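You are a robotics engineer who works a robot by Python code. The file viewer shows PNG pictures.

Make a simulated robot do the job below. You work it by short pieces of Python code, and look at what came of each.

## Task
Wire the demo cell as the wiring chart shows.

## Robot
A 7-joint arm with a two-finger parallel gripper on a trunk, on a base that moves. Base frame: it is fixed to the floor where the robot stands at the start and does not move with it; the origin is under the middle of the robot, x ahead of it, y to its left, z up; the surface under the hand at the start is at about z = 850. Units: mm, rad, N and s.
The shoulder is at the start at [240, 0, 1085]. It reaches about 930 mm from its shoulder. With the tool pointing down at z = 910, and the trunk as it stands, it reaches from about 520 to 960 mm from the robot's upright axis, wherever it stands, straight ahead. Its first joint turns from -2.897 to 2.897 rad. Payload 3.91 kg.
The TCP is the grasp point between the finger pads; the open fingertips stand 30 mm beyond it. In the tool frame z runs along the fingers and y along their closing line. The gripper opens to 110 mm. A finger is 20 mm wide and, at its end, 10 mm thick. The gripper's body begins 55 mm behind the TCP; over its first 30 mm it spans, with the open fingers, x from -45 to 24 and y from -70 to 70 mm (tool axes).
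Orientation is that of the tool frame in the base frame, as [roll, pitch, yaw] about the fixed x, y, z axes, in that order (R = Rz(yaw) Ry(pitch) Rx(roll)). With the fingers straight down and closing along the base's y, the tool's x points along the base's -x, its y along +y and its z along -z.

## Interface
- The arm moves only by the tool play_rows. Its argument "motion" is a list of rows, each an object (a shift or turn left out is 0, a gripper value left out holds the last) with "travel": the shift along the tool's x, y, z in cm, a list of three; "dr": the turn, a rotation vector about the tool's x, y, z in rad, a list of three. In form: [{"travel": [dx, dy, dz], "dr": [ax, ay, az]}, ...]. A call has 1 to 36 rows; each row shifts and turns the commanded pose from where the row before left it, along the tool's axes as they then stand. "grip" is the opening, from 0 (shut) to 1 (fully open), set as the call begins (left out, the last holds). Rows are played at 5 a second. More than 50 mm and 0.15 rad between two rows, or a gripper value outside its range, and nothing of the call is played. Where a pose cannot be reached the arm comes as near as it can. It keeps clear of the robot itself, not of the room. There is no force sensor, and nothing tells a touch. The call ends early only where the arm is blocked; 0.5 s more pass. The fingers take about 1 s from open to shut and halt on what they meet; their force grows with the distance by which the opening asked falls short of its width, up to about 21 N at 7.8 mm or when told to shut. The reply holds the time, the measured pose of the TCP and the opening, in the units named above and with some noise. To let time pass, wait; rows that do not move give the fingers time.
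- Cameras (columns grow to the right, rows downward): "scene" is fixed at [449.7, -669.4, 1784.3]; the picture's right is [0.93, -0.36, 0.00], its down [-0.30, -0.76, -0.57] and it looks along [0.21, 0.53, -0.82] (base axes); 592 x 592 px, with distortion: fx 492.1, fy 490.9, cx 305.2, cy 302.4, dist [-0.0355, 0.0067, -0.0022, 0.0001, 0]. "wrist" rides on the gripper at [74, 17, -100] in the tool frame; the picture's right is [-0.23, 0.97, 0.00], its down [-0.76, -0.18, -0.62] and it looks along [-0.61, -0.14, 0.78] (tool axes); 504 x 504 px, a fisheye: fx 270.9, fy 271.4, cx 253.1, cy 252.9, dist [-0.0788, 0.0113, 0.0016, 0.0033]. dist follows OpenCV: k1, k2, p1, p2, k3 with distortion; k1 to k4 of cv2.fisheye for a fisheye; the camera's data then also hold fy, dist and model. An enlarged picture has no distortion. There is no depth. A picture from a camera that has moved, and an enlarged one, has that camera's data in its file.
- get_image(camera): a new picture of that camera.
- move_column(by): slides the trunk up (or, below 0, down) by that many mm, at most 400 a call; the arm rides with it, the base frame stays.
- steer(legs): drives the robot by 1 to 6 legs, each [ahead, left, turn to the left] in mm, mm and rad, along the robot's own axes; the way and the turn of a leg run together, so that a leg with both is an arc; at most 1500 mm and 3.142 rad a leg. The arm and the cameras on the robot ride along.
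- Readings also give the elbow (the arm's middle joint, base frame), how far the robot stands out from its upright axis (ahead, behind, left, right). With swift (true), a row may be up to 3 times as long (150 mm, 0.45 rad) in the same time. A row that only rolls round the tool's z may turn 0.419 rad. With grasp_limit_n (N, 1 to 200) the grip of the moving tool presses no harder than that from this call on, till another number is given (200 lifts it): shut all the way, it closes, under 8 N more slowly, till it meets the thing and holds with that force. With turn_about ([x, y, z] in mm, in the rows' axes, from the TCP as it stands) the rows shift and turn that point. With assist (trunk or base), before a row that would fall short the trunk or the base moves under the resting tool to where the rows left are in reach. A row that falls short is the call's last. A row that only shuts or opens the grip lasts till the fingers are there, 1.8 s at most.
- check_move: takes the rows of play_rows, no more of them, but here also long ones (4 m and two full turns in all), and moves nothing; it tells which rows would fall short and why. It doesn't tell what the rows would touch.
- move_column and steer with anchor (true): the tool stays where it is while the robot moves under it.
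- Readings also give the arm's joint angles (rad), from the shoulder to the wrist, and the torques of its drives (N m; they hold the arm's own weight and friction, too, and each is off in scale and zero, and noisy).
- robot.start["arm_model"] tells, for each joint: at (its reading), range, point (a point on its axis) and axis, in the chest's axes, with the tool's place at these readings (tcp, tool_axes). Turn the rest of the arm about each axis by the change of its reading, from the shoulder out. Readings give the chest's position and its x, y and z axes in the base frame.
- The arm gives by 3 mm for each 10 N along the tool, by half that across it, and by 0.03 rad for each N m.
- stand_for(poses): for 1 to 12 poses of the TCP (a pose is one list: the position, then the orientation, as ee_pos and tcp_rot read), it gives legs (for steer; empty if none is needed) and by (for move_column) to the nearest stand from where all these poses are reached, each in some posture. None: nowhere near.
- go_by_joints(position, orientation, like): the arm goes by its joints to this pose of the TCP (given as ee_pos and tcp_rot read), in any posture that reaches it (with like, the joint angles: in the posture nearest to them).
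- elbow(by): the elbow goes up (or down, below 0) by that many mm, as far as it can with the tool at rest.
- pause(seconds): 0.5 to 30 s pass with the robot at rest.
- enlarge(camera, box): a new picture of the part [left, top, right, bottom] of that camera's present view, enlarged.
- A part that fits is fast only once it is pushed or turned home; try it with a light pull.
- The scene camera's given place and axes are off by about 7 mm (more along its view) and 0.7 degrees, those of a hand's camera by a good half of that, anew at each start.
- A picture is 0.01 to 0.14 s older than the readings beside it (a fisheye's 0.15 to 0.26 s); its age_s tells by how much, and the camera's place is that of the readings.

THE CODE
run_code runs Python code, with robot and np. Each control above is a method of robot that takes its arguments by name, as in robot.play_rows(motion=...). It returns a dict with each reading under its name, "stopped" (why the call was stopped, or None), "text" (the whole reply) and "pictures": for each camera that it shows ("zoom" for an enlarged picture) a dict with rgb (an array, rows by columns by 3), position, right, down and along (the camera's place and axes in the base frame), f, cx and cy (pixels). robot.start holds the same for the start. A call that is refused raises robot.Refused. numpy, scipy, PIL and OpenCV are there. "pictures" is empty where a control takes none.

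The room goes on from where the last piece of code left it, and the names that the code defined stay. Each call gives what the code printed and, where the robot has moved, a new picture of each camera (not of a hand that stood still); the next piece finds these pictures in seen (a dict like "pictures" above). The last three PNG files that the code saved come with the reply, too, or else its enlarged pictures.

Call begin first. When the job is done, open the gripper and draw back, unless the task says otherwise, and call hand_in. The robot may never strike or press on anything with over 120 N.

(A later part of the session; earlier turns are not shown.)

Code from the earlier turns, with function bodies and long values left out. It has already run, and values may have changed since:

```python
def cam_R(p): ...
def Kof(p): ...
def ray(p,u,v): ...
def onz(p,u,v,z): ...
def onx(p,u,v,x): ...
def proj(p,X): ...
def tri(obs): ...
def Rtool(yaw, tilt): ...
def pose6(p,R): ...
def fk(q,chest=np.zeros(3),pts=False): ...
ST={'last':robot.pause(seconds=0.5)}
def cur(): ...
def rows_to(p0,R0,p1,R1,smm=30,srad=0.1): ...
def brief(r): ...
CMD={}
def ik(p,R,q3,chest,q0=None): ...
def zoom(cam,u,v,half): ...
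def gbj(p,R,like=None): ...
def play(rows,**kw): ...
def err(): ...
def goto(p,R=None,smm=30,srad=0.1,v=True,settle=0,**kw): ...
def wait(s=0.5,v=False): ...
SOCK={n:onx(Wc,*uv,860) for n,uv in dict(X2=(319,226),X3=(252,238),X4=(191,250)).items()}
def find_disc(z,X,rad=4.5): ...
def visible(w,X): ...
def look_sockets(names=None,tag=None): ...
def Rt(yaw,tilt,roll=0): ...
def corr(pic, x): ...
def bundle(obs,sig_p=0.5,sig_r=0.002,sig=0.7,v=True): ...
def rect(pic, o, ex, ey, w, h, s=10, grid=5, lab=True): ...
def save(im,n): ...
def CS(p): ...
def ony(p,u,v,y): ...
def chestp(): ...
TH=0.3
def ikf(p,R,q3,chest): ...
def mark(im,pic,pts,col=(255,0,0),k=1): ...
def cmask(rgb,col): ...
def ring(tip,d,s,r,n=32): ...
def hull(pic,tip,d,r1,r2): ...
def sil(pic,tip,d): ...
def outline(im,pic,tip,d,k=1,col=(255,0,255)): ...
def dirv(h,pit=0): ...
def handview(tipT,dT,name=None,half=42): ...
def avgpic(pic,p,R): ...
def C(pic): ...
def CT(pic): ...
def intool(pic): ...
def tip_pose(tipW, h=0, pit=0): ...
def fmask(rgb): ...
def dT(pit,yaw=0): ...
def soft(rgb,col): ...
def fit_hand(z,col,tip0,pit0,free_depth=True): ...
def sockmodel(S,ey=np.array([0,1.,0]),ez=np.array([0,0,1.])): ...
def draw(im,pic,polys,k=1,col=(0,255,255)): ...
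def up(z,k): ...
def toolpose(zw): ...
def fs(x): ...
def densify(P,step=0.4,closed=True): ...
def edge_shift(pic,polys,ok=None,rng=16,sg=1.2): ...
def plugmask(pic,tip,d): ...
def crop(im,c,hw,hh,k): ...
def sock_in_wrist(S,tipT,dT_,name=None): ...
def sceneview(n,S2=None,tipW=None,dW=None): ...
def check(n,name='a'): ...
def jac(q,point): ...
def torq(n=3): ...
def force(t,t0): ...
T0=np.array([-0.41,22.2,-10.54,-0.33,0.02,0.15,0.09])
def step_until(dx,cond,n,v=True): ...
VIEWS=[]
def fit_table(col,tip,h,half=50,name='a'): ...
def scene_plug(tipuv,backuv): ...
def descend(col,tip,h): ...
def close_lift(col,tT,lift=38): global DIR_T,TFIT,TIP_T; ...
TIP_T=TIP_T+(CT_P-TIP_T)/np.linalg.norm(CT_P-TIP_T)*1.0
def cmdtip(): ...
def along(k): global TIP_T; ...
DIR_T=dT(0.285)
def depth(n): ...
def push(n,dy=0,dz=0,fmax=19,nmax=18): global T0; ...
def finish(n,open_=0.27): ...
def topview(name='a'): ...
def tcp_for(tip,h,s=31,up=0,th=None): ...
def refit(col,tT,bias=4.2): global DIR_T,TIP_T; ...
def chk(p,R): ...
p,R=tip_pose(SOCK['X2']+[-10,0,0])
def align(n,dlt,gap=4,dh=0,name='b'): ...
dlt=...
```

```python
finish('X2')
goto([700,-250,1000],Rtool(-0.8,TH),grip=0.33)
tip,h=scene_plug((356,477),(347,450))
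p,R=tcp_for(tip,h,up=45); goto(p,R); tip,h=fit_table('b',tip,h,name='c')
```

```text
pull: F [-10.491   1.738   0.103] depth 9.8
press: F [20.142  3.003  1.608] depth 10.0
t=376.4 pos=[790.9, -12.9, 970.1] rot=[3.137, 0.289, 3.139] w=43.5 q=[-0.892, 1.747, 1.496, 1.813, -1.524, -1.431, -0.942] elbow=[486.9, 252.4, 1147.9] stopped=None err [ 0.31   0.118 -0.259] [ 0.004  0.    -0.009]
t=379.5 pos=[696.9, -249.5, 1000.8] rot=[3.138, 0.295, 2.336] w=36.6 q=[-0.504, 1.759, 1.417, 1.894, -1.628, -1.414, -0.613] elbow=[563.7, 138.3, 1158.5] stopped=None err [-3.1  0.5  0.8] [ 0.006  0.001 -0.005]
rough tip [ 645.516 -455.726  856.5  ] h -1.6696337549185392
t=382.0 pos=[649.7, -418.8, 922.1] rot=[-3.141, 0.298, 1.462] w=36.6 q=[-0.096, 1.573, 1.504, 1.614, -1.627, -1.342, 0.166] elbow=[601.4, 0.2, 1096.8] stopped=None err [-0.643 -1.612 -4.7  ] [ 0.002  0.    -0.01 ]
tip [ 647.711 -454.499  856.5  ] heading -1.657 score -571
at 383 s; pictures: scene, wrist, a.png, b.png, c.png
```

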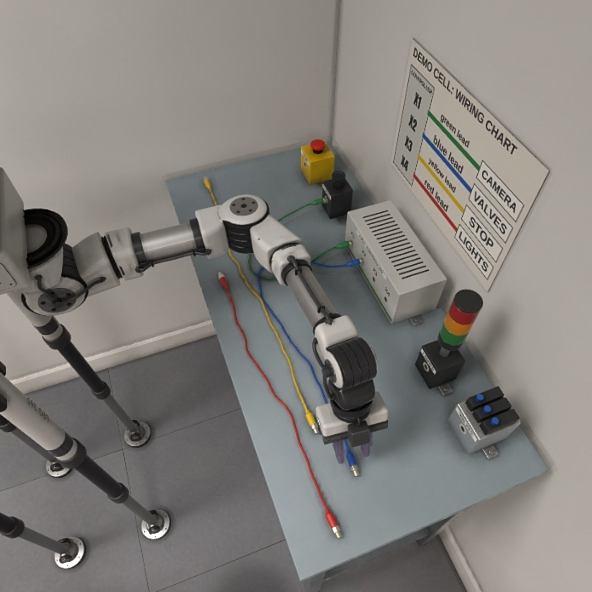

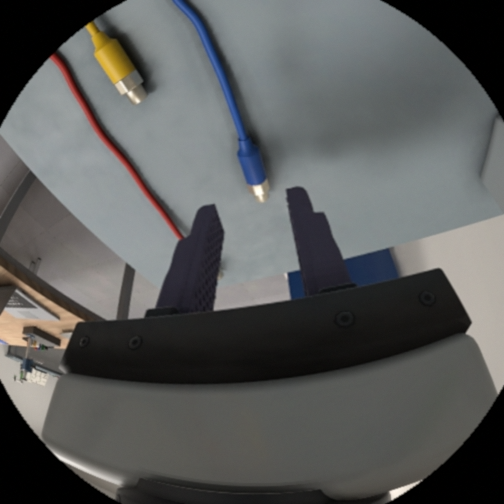

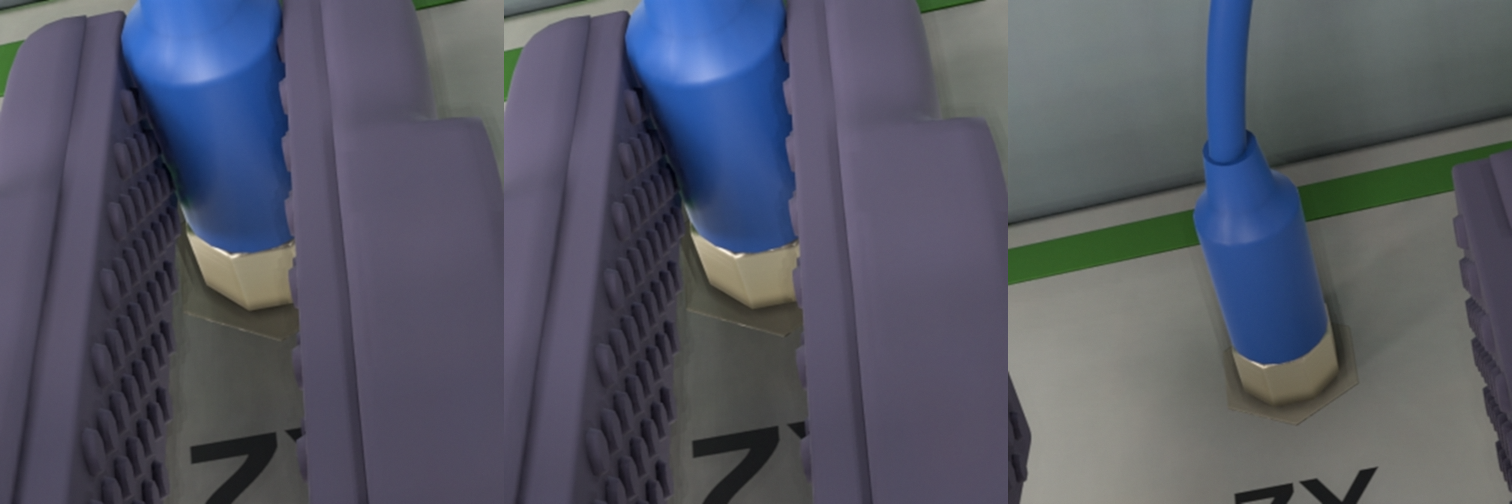

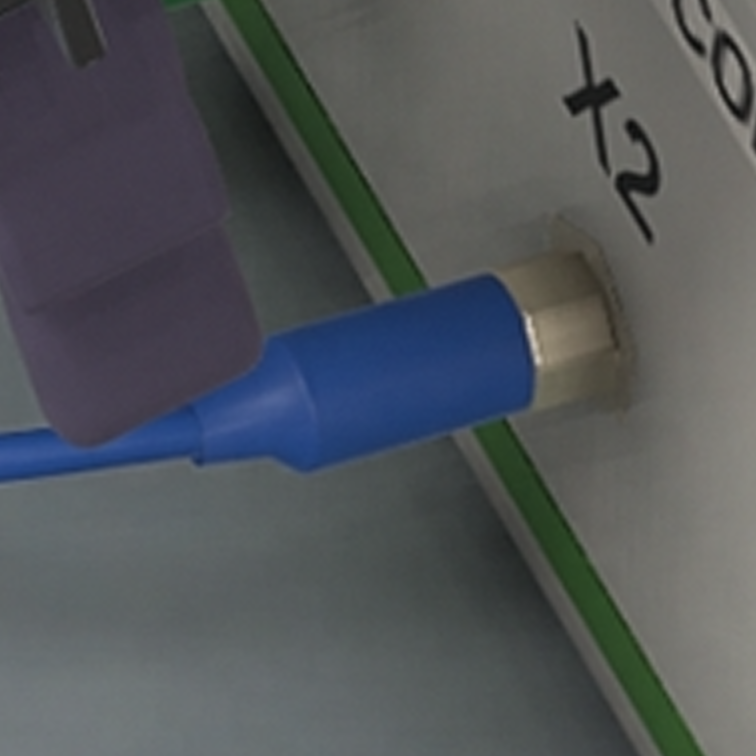

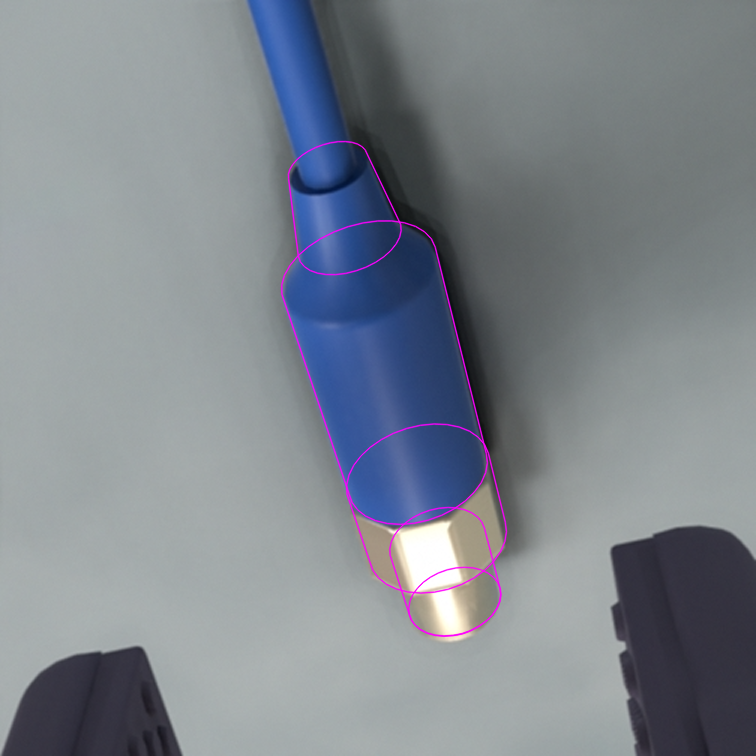

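```python
def descend(col,tip,h):
    p,R=tcp_for(tip,h,up=15); goto(p,R,smm=10,srad=0.05,v=False); tip,h=fit_table(col,tip,h)
    pt,_=toolpose(VIEWS[-1][0]); e=pt-CMD['p']; print('offset',e)
    p,R=tcp_for(tip,h); goto(p+[0,0,0.8]-0.7*e,R,smm=4,srad=0.05)
    for it in range(3):
        tip,h=fit_table(col,tip,h); pt,Rt_=toolpose(VIEWS[-1][0]); pw,Rw=tcp_for(tip,h); d=pw-pt
        tT=Rt_.T@(tip-pt); dd=Rt_.T@dirv(h); print(' off',d,'s31 in tool',tT-31*dd,dd,'tq',ST['last']['joint torques'])
        if np.linalg.norm(d[:2])<1.3 and abs(d[2])<0.7: break
        if it<2: goto(CMD['p']+np.clip(d,[-4,-4,-1.5],[4,4,1.5])*0.85,smm=2,v=False)
    return tip,h,tT,dd
tip,h,tT,dd=descend('b',tip,h)
close_lift('b',tT,lift=40)
p,R=tip_pose(SOCK['VAL']+[0,0,0]); chk(p+[18,0,0],R)
```

```text
tip [ 647.724 -453.259  856.5  ] heading -1.658 score -462
offset [-3.603 -0.562 -2.467]
t=386.0 pos=[651.8, -413.7, 882.2] rot=[3.141, 0.3, 1.473] w=36.6 q=[-0.108, 1.513, 1.546, 1.621, -1.562, -1.302, 0.162] elbow=[604.9, 5.4, 1070.6] stopped=None err [-2.811  0.572 -2.127] [-0.    -0.001 -0.011]
tip [ 648.611 -452.418  856.5  ] heading -1.657 score -434
 off [ 0.982  0.419 -0.412] s31 in tool [ 0.603  0.029 26.728] [-0.955  0.012  0.296] tq [-0.54, 21.86, -10.56, 1.15, -0.21, 0.22, 0.07]
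t=389.3 pos=[651.7, -413.8, 882.2] rot=[3.141, 0.3, 1.473] w=12.5 q=[-0.108, 1.513, 1.548, 1.621, -1.562, -1.302, 0.162] elbow=[604.9, 5.4, 1070.6] stopped=None err [-2.911  0.472 -2.127] [-0.    -0.001 -0.011]
t=390.8 pos=[652.4, -413.6, 923.8] rot=[-3.141, 0.3, 1.473] w=12.5 q=[-0.106, 1.553, 1.484, 1.62, -1.606, -1.363, 0.161] elbow=[601.8, 2.3, 1086.0] stopped=None err [-2.211  0.672 -0.527] [ 0.     0.001 -0.011]
in hand: s31 [-2.803 -1.27  32.051] pitch 0.282 tip [-32.581  -1.27   40.67 ] -297.1
table/prior tip [-29.009  -1.     35.891] its offset along the ray from the size fit 5.96 across [ 0.007 -0.32  -0.034]
TIP_T [-29.438  -0.75   36.486] [-0.958  0.     0.287]
every row is in reach
at 392 s; pictures: scene, wrist, a.png, b.png
```

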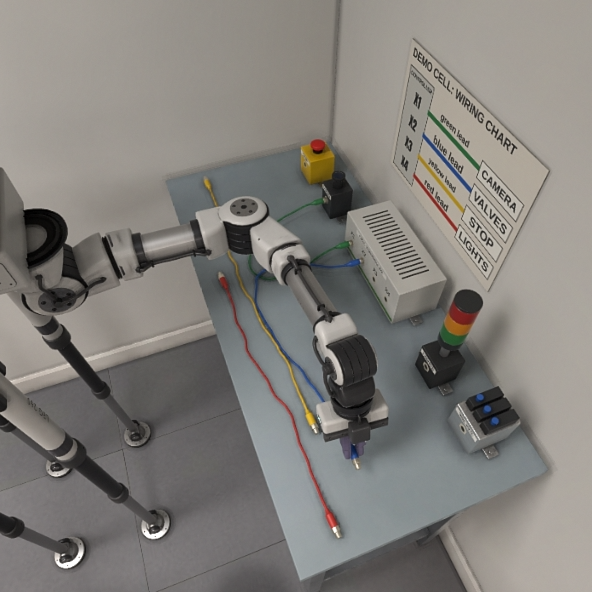

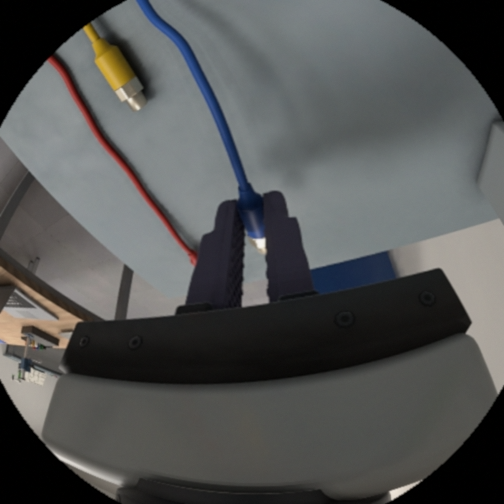

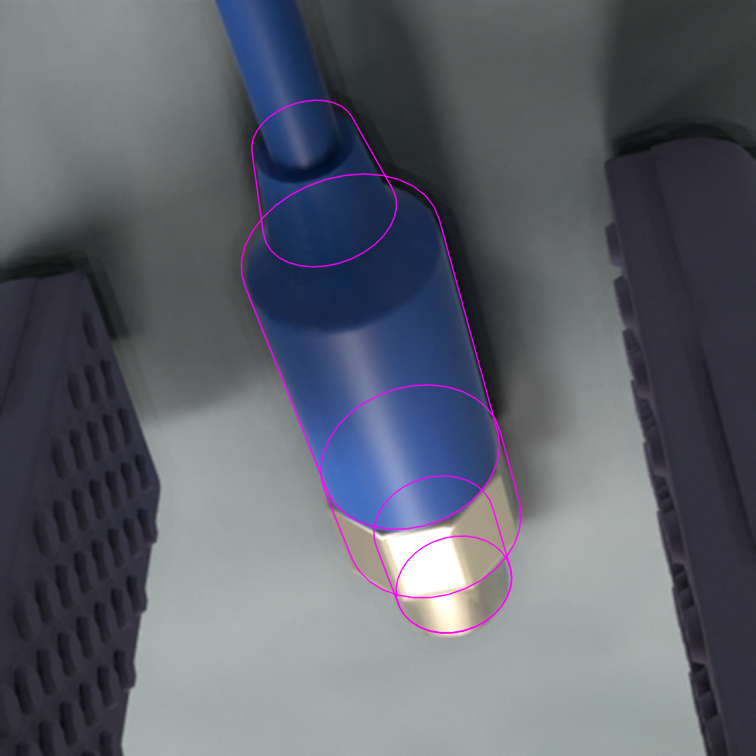

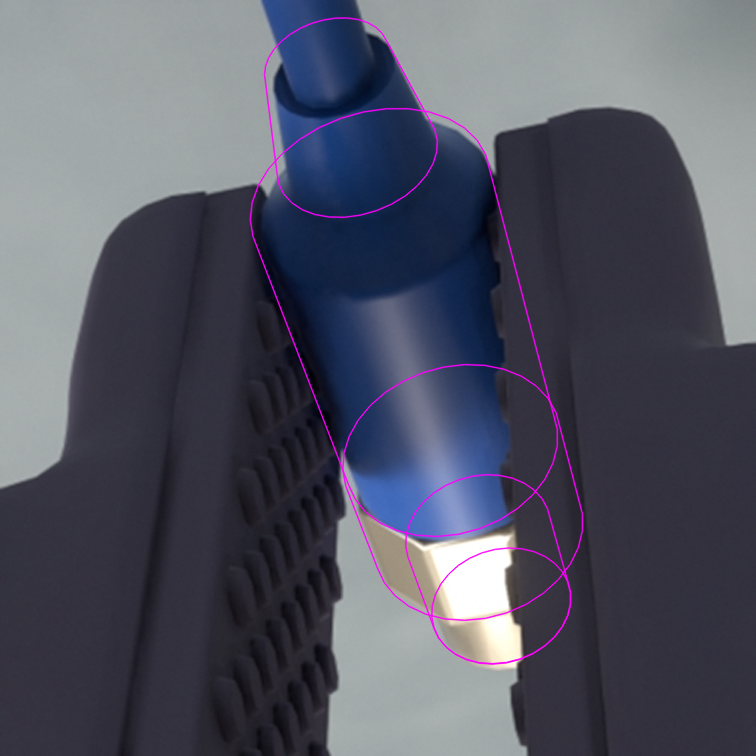

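```python
TIP_T=np.array([-29.2,-0.4,35.7])
goto([735,-450,935],Rtool(-1.0,TH),smm=10,srad=0.07)
p,R=tip_pose(SOCK['VAL']+[-35,0,5]); goto(p,R,smm=10,srad=0.07); wait(0.5)
refit('b',TIP_T,bias=5.5)
p,R=tip_pose(SOCK['VAL']+[-10,0,0]); goto(p,R,smm=5); wait(1,True); dlt=check('VAL','a')
```

```text
t=394.1 pos=[732.0, -449.6, 933.9] rot=[3.138, 0.3, 2.137] w=12.5 q=[0.049, 1.614, 1.515, 1.332, -1.484, -1.36, -0.387] elbow=[597.7, -54.0, 1106.1] stopped=None err [-3.   0.4 -1.1] [ 0.002 -0.003 -0.004]
t=397.5 pos=[784.0, -455.4, 922.6] rot=[3.138, 0.284, 3.128] w=12.5 q=[0.257, 1.648, 1.6, 0.993, -1.381, -1.496, -1.244] elbow=[578.5, -124.0, 1110.0] stopped=None err [-3.331 -0.445 -2.404] [ 0.003  0.007 -0.013]
in hand: s31 [-3.063 -1.11  32.357] pitch 0.267 tip [-32.965  -1.11   40.536] -421.5
table/prior tip [-29.2  -0.4  35.7] its offset along the ray from the size fit 6.17 across [0.067 0.106 0.064]
TIP_T [-29.427  -0.532  35.848] [-0.96  0.    0.28]
t=399.9 pos=[809.4, -455.7, 919.4] rot=[3.139, 0.286, 3.128] w=12.5 q=[0.304, 1.63, 1.593, 0.846, -1.37, -1.477, -1.147] elbow=[571.4, -143.0, 1106.9] stopped=None err [-2.863 -0.877 -0.964] [ 0.002 -0.003 -0.013]
t=400.9 pos=[809.2, -455.9, 919.2] rot=[3.138, 0.286, 3.128] w=12.5 q=[0.305, 1.63, 1.593, 0.846, -1.37, -1.477, -1.147] elbow=[571.4, -143.0, 1106.9] stopped=None err [-3.063 -1.077 -1.164] [ 0.003 -0.003 -0.013]
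socket seen at [ 860.543 -455.026  894.714] tip at [ 847.85  -456.722  892.853] dir [ 1.    -0.013  0.003] socket-tip [12.693  1.696  1.861] | tool est-cmd [-2.753 -0.944 -1.425]
torques [-0.37, 27.83, -7.3, 0.24, 0.24, 0.01, 0.05]
at 401 s; pictures: scene, wrist, b.png, a.png
```

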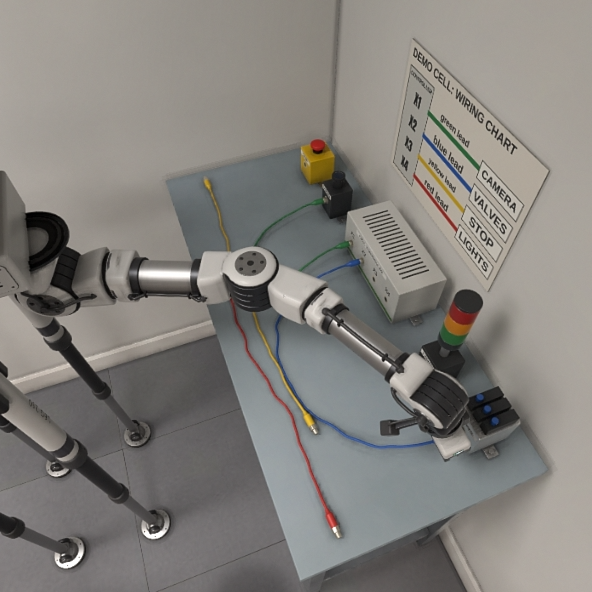

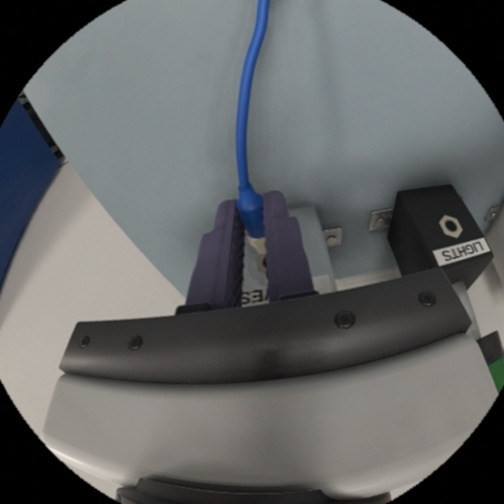

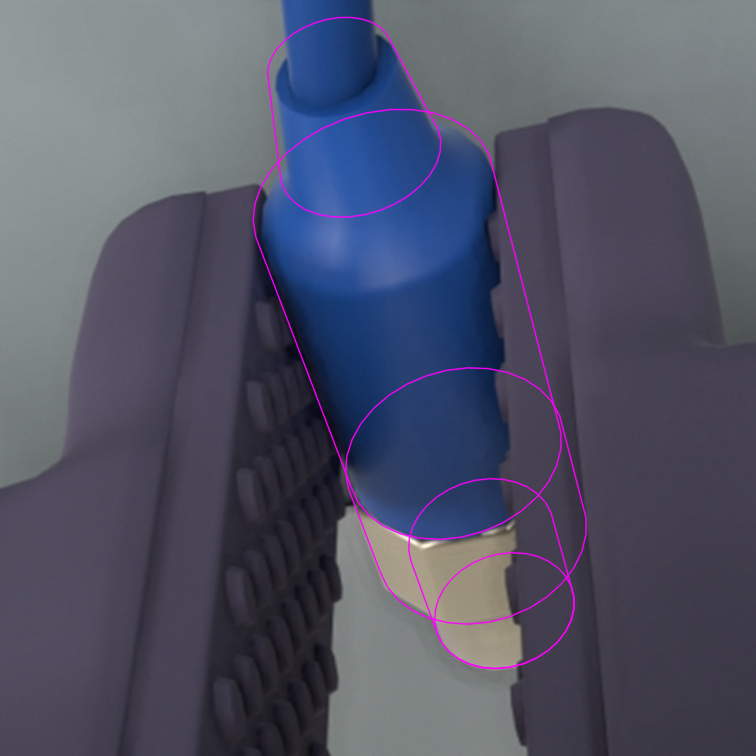

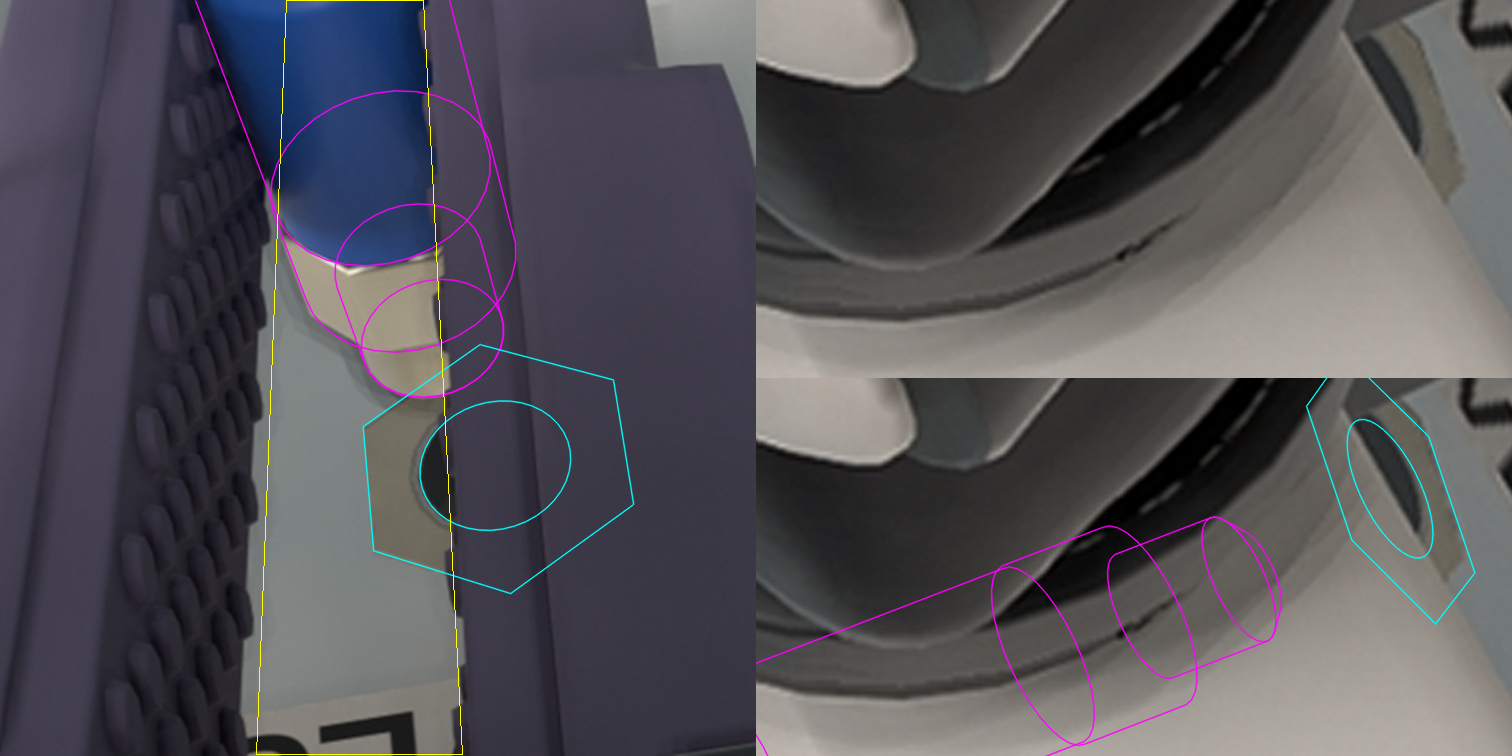

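```python
SOCK['VAL'][0]=860.3
dlt=align('VAL',dlt+[0,-0.4,0.1],dh=0.01)
if abs(dlt[1])<1.5 and abs(dlt[2])<1.3:
    F,d=push('VAL',dlt[1]-0.4,dlt[2]*.7); dlt=check('VAL','a')
```

```text
socket seen at [ 860.3   -455.204  895.035] tip at [ 856.134 -454.394  895.915] dir [1.    0.003 0.002] socket-tip [ 4.166 -0.81  -0.88 ] | tool est-cmd [-3.141 -0.137 -0.284]
torques [-0.77, 28.1, -6.27, 0.34, 0.25, -0.01, 0.04]
  cmd depth 0.9 seen -2.7 F [ 0.003 -0.035  0.113]
  cmd depth 2.4 seen 0.4 F [ 0.744  0.141 -0.152]
  cmd depth 3.9 seen 0.4 F [ 3.208 -0.076  0.486]
  cmd depth 5.4 seen 0.5 F [ 5.556 -0.958  0.506]
  cmd depth 6.9 seen -0.3 F [10.535 -1.824  1.184]
  cmd depth 8.4 seen -0.3 F [13.245 -1.778  1.885]
socket seen at [ 860.3   -455.532  893.638] tip at [ 859.477 -457.307  893.486] dir [ 1.     0.    -0.016] socket-tip [0.823 1.775 0.152] | tool est-cmd [-8.827 -1.827 -1.419]
torques [-4.29, 31.33, -4.95, -2.19, 3.37, 1.72, 0.04]
at 415 s; pictures: scene, wrist, b.png, a.png
```

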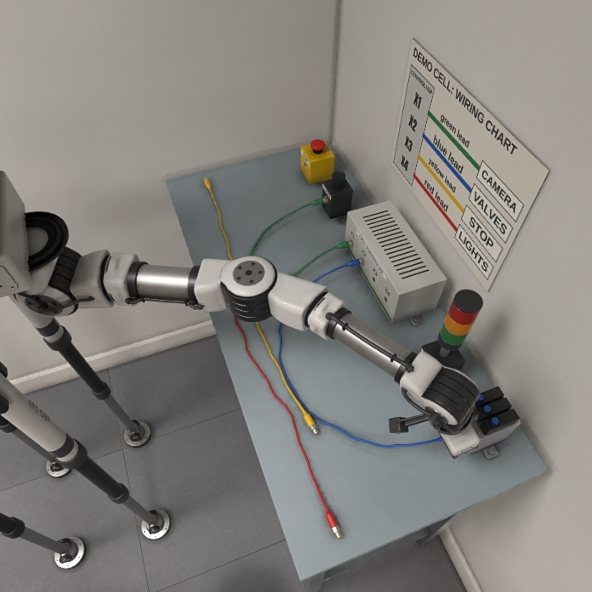

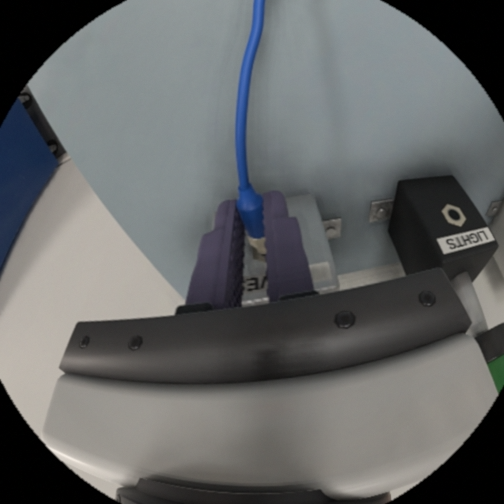

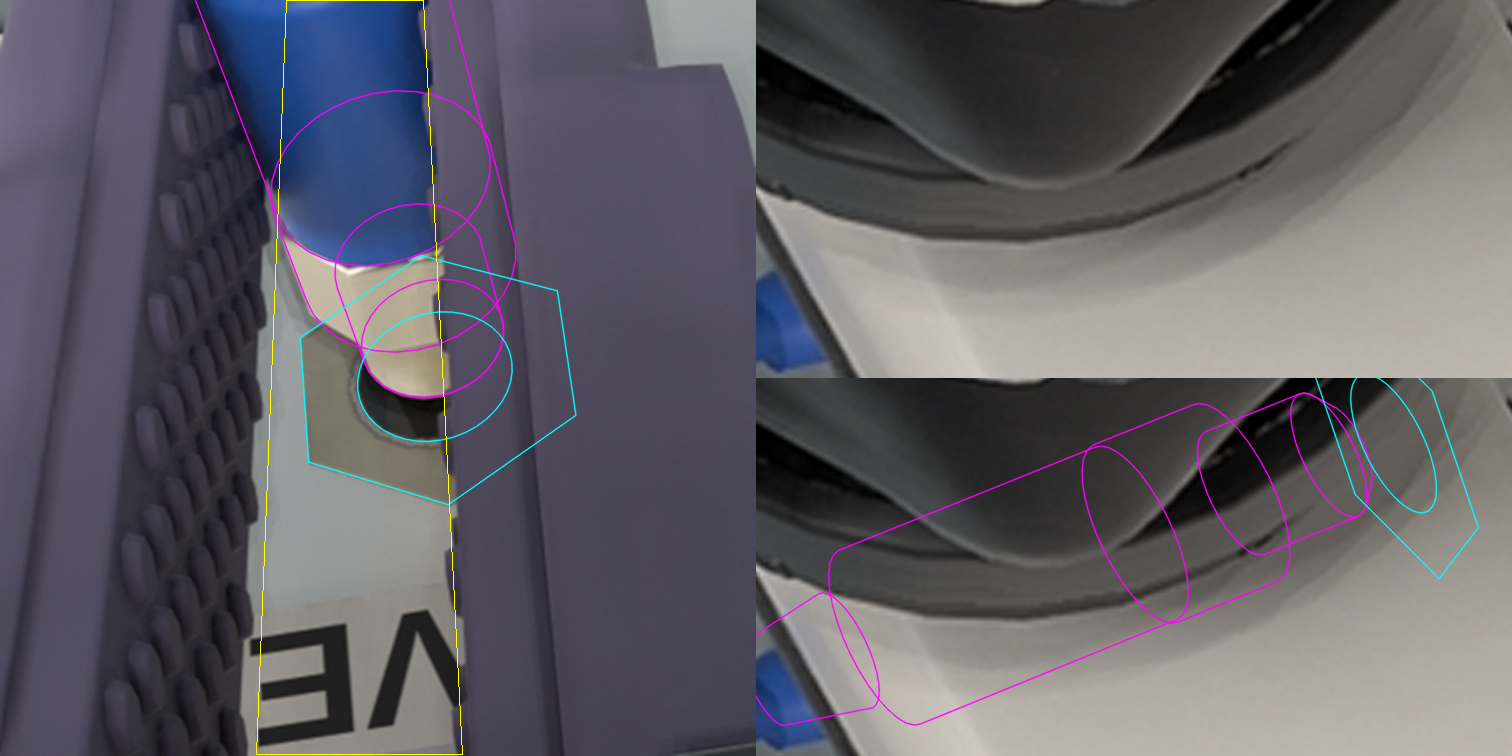

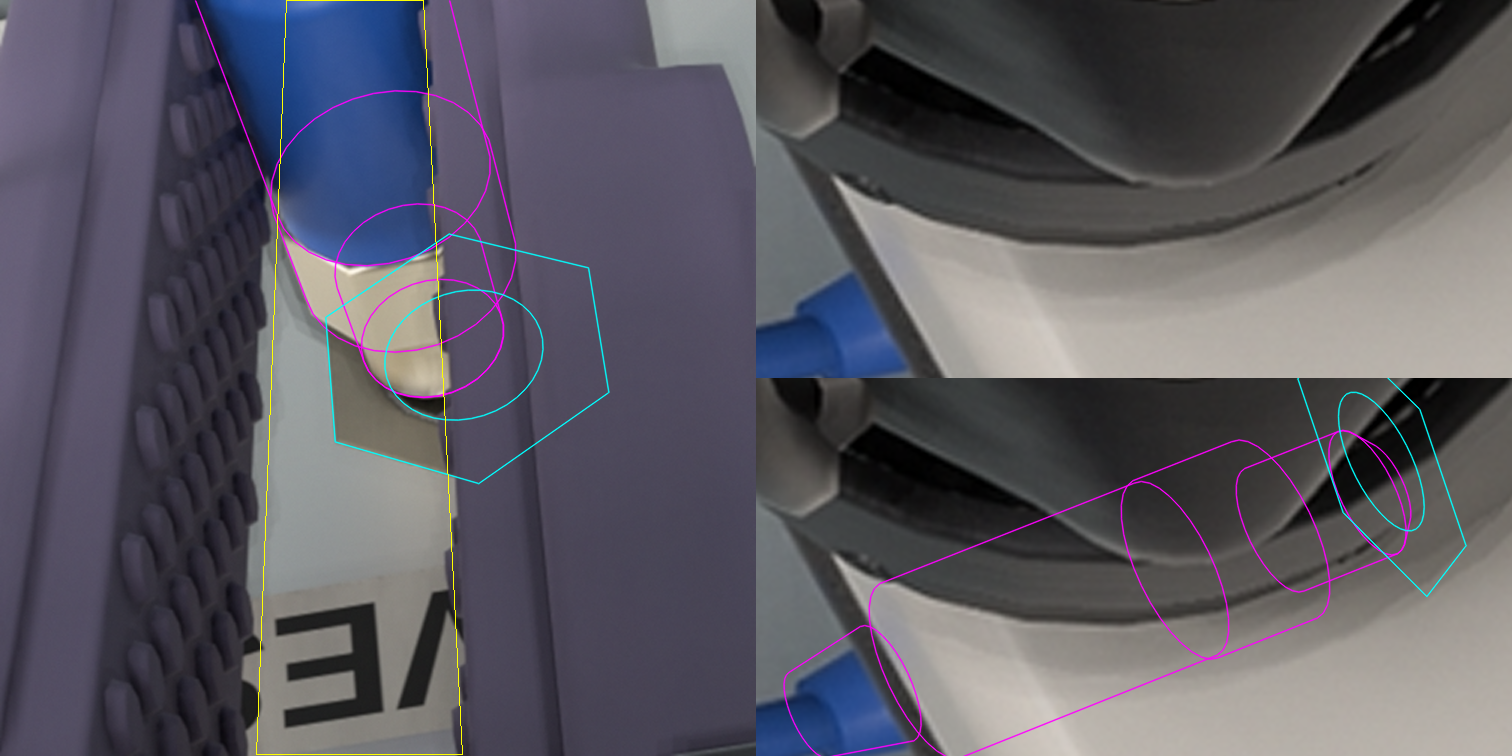

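```python
goto(CMD['p']+[-9,0,0],smm=1.5,v=False); wait(1,True); print(force(torq(2),T0)); dlt=check('VAL','b')
goto(CMD['p']+[0,0.7*dlt[1],0.7*dlt[2]+0.2],smm=1.5,v=False); goto(CMD['p']+[dlt[0]-1.8,0,0],smm=1,v=False); wait(1); dlt=check('VAL','a')
```

```text
t=418.0 pos=[818.7, -456.0, 919.8] rot=[3.138, 0.284, -3.14] w=12.5 q=[0.337, 1.658, 1.639, 0.768, -1.426, -1.463, -1.115] elbow=[566.7, -154.2, 1106.8] stopped=None err [-2.752 -0.88  -1.909] [ 0.003 -0.    -0.007]
[ 0.128 -0.092 -0.32 ]
socket seen at [ 860.3   -455.745  893.952] tip at [ 857.154 -456.934  893.541] dir [ 1.     0.002 -0.   ] socket-tip [3.146 1.189 0.411] | tool est-cmd [-2.568 -1.429 -1.964]
torques [-0.37, 27.95, -6.39, -0.06, 0.19, 0.01, 0.0]
socket seen at [ 860.3   -455.659  893.793] tip at [ 858.216 -456.21   893.444] dir [1.    0.002 0.   ] socket-tip [2.084 0.551 0.348] | tool est-cmd [-2.866 -1.566 -2.569]
torques [-0.4, 28.32, -6.37, -0.05, 0.2, 0.02, 0.04]
at 421 s; pictures: scene, wrist, b.png, a.png
```

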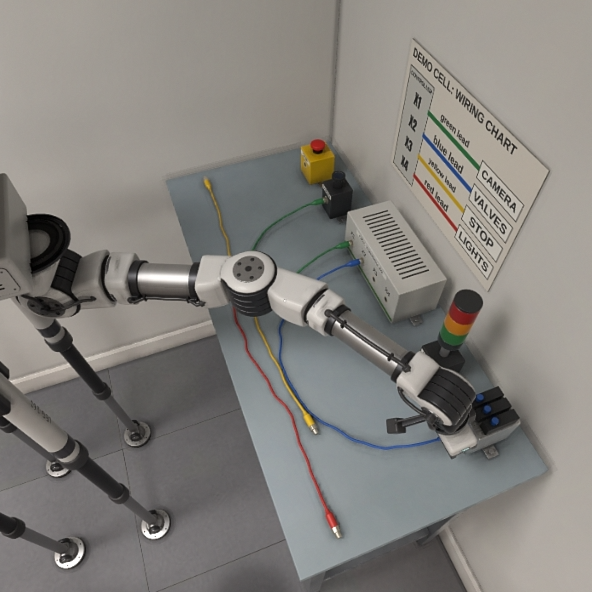

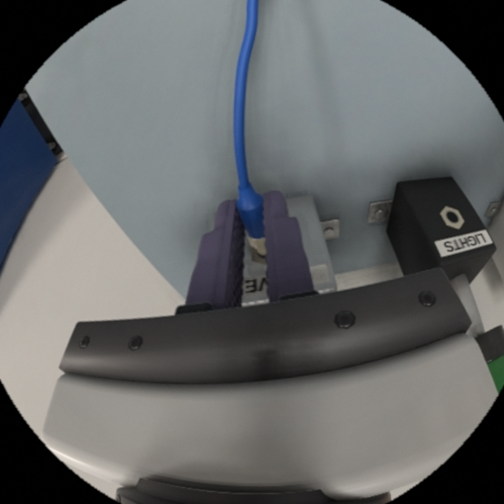

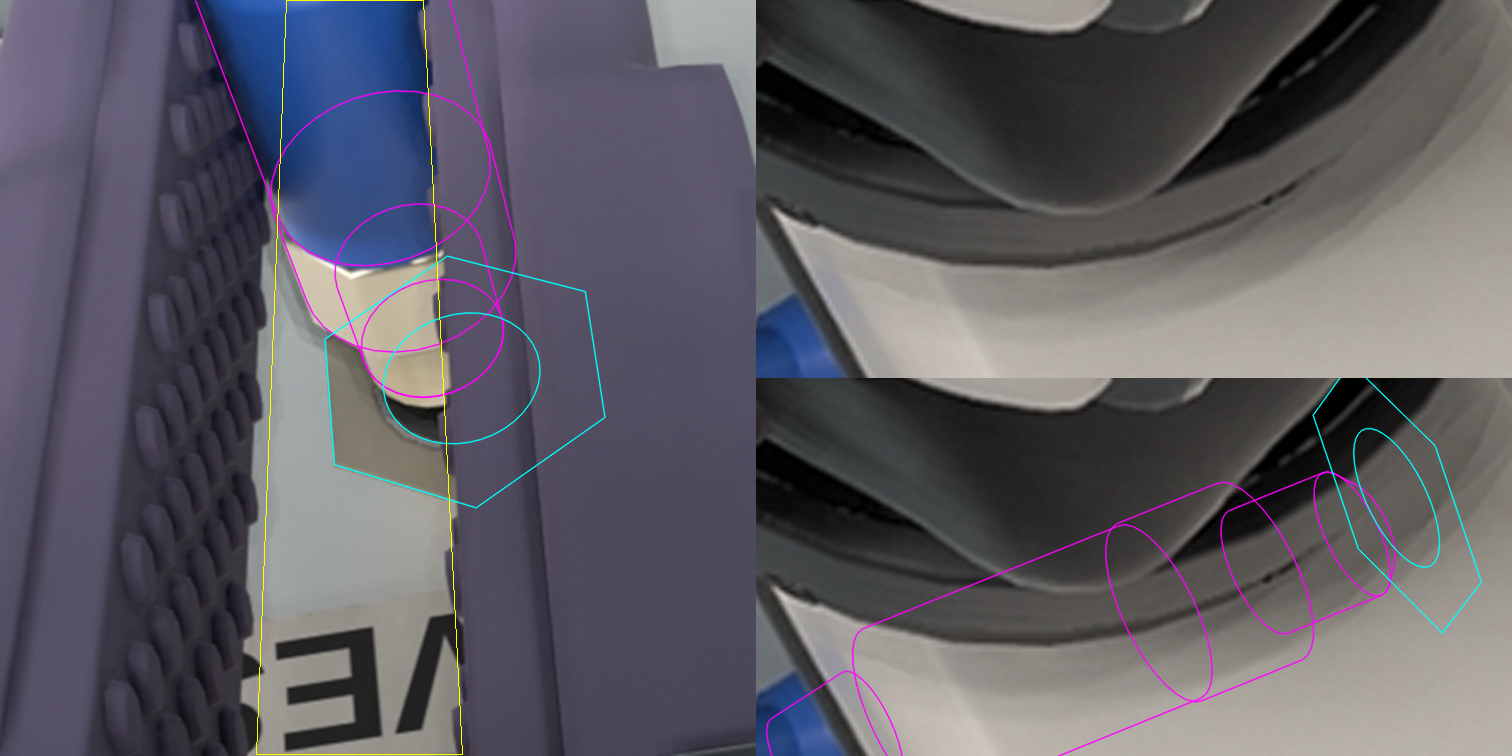

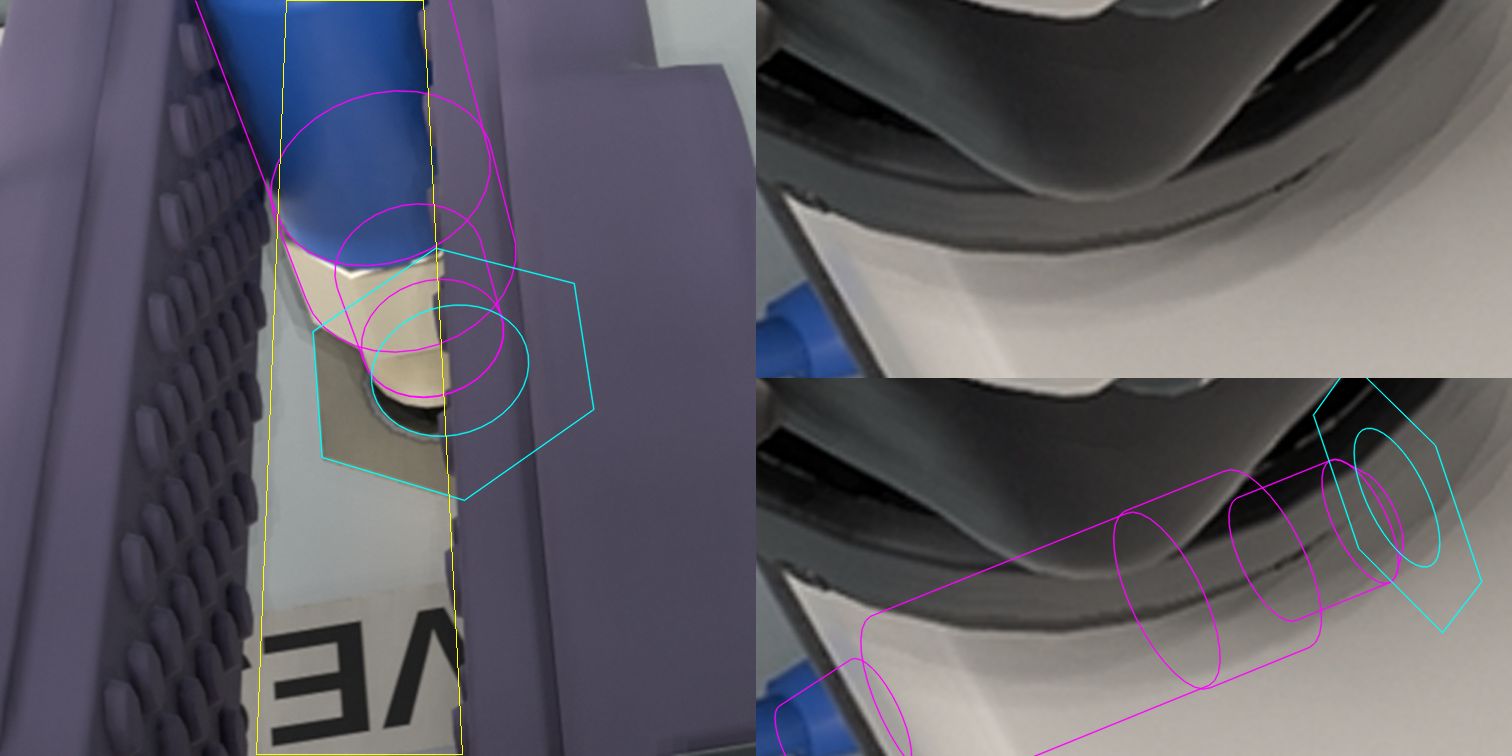

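```python
TIP_T=TIP_T+1.0*np.array([-0.27,0,-0.96])+[0,0.15,0]; DIR_T=dT(0.25)
dlt=check('VAL','b')
dlt=align('VAL',dlt*[1,.5,.8],gap=3.0,name='a')
```

```text
socket seen at [ 860.3   -455.617  893.907] tip at [ 858.206 -456.064  894.442] dir [0.999 0.002 0.034] socket-tip [ 2.094  0.447 -0.535] | tool est-cmd [-2.866 -1.566 -2.569]
torques [-0.4, 28.32, -6.37, -0.05, 0.2, 0.02, 0.04]
socket seen at [ 860.3   -455.121  894.883] tip at [ 856.487 -454.54   895.63 ] dir [1. 0. 0.] socket-tip [ 3.813 -0.581 -0.746] | tool est-cmd [-3.688 -0.275 -0.965]
torques [-0.39, 28.47, -5.88, 0.1, 0.16, 0.01, 0.03]
at 423 s; pictures: scene, wrist, b.png, a.png
```

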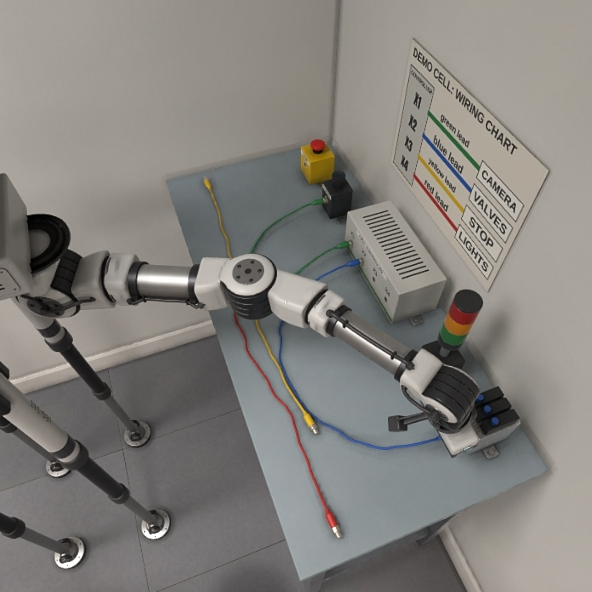

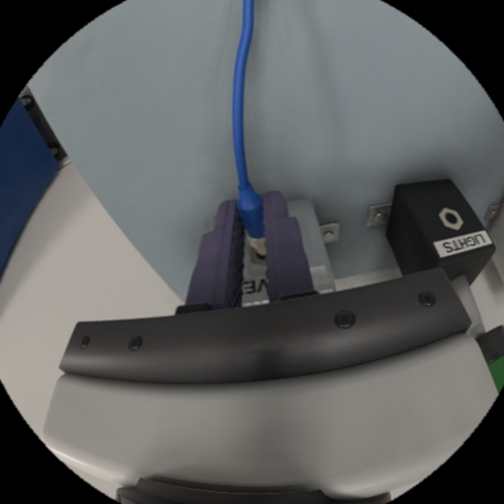

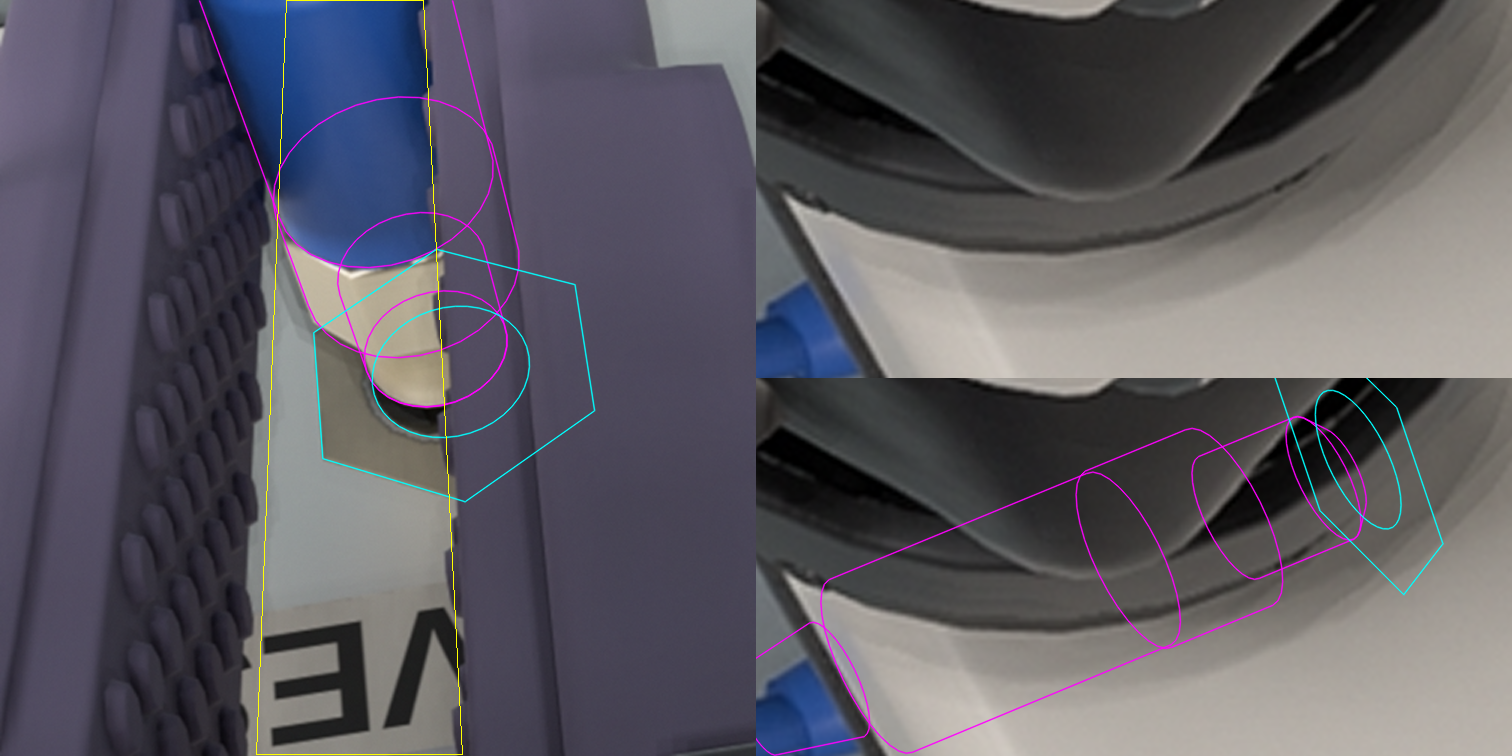

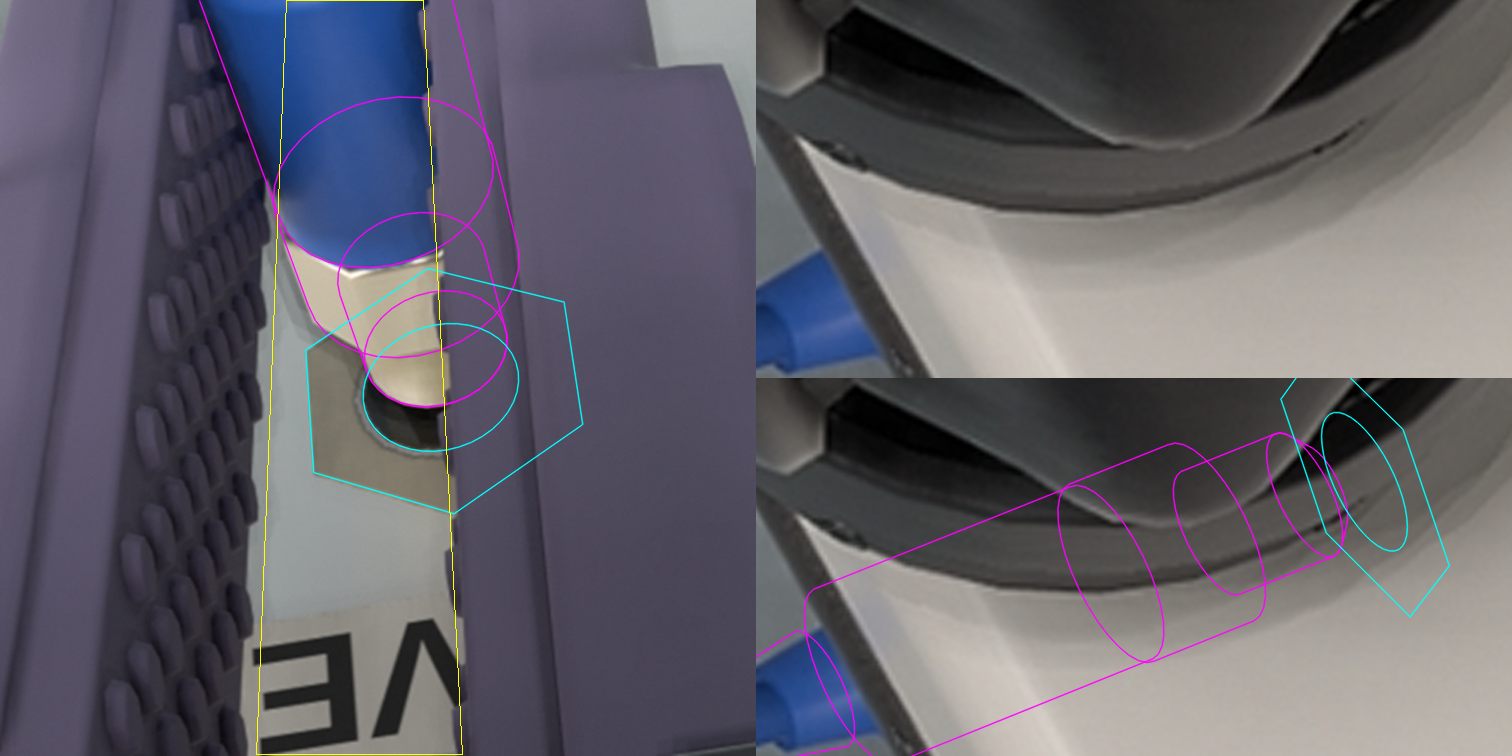

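```python
import io,contextlib
def quiet(f,*a,**k):
    with contextlib.redirect_stdout(io.StringIO()): return f(*a,**k)
def creep(n,nmax=14):
    global T0
    T0=torq(4)
    for i in range(nmax):
        S2,tipW,dW,zw,im=quiet(sock_in_wrist,SOCK[n],TIP_T,DIR_T); d=S2-tipW-[0,0.2,0]; F=force(torq(2),T0)
        print('  gap %.1f dy %.2f dz %.2f'%tuple(d),'F',F)
        if d[0]<-1.8: save(im,'b'); return True
        if F[0]>7: save(im,'b'); return False
        lat=np.linalg.norm(d[1:]); dx=1.1 if (lat<0.9 or d[0]>2.5) else 0.3
        goto(CMD['p']+[dx,np.clip(.45*d[1],-.7,.7),np.clip(.35*d[2],-.5,.5)],smm=2,v=False); wait(0.6)
    save(im,'b'); return False
def home(n,fmax=19,nmax=14):
    for i in range(nmax):
        goto(CMD['p']+[1.5,0,0],smm=1,v=False); F=force(torq(2),T0); d=depth(n)
        print('  cmd depth %.1f seen %.1f'%(cmdtip()[0]-SOCK[n][0],d),'F',F)
        if F[0]>fmax or (F[0]>14 and d<2): break
    return F,d
if creep('VAL'):
    home('VAL')
dlt=check('VAL','a')
```

```text
gap 3.8 dy -0.76 dz -0.71 F [ 0.162 -0.108 -0.352]
  gap 2.6 dy -0.42 dz -0.51 F [ 0.053 -0.032 -0.309]
  gap 1.7 dy -0.04 dz -0.16 F [ 0.073 -0.102 -0.2  ]
  gap 0.5 dy 0.49 dz 0.35 F [ 0.06  -0.003 -0.076]
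  gap -0.3 dy -0.23 dz -0.02 F [ 1.627 -0.302 -0.544]
  gap -0.8 dy -0.29 dz -0.30 F [ 2.537 -1.088  0.074]
  gap -1.9 dy -0.22 dz -0.11 F [ 3.991 -1.066  0.104]
  cmd depth 8.0 seen 3.0 F [ 5.492 -1.696  0.423]
  cmd depth 9.5 seen 3.4 F [ 7.056 -2.127  0.771]
  cmd depth 11.0 seen 3.7 F [ 9.847 -3.206 -0.636]
  cmd depth 12.5 seen 6.0 F [11.915 -4.908  0.058]
  cmd depth 14.0 seen 6.4 F [ 9.944 -4.511 -0.128]
  cmd depth 15.5 seen 8.0 F [ 9.746 -4.119  1.487]
  cmd depth 17.0 seen 9.2 F [11.256 -3.458  1.479]
  cmd depth 18.5 seen 9.3 F [13.908 -5.288  0.6  ]
  cmd depth 20.0 seen 9.3 F [16.529 -5.556  0.736]
  cmd depth 21.5 seen 9.3 F [21.889 -7.852  1.661]
socket seen at [ 860.3   -455.548  893.925] tip at [ 869.888 -455.782  893.705] dir [ 1.     0.005 -0.024] socket-tip [-9.588  0.234  0.22 ] | tool est-cmd [-11.236  -1.314  -1.52 ]
torques [-3.87, 33.55, -3.3, -2.24, 3.83, 4.34, 0.21]
at 455 s; pictures: scene, wrist, b.png, a.png
```

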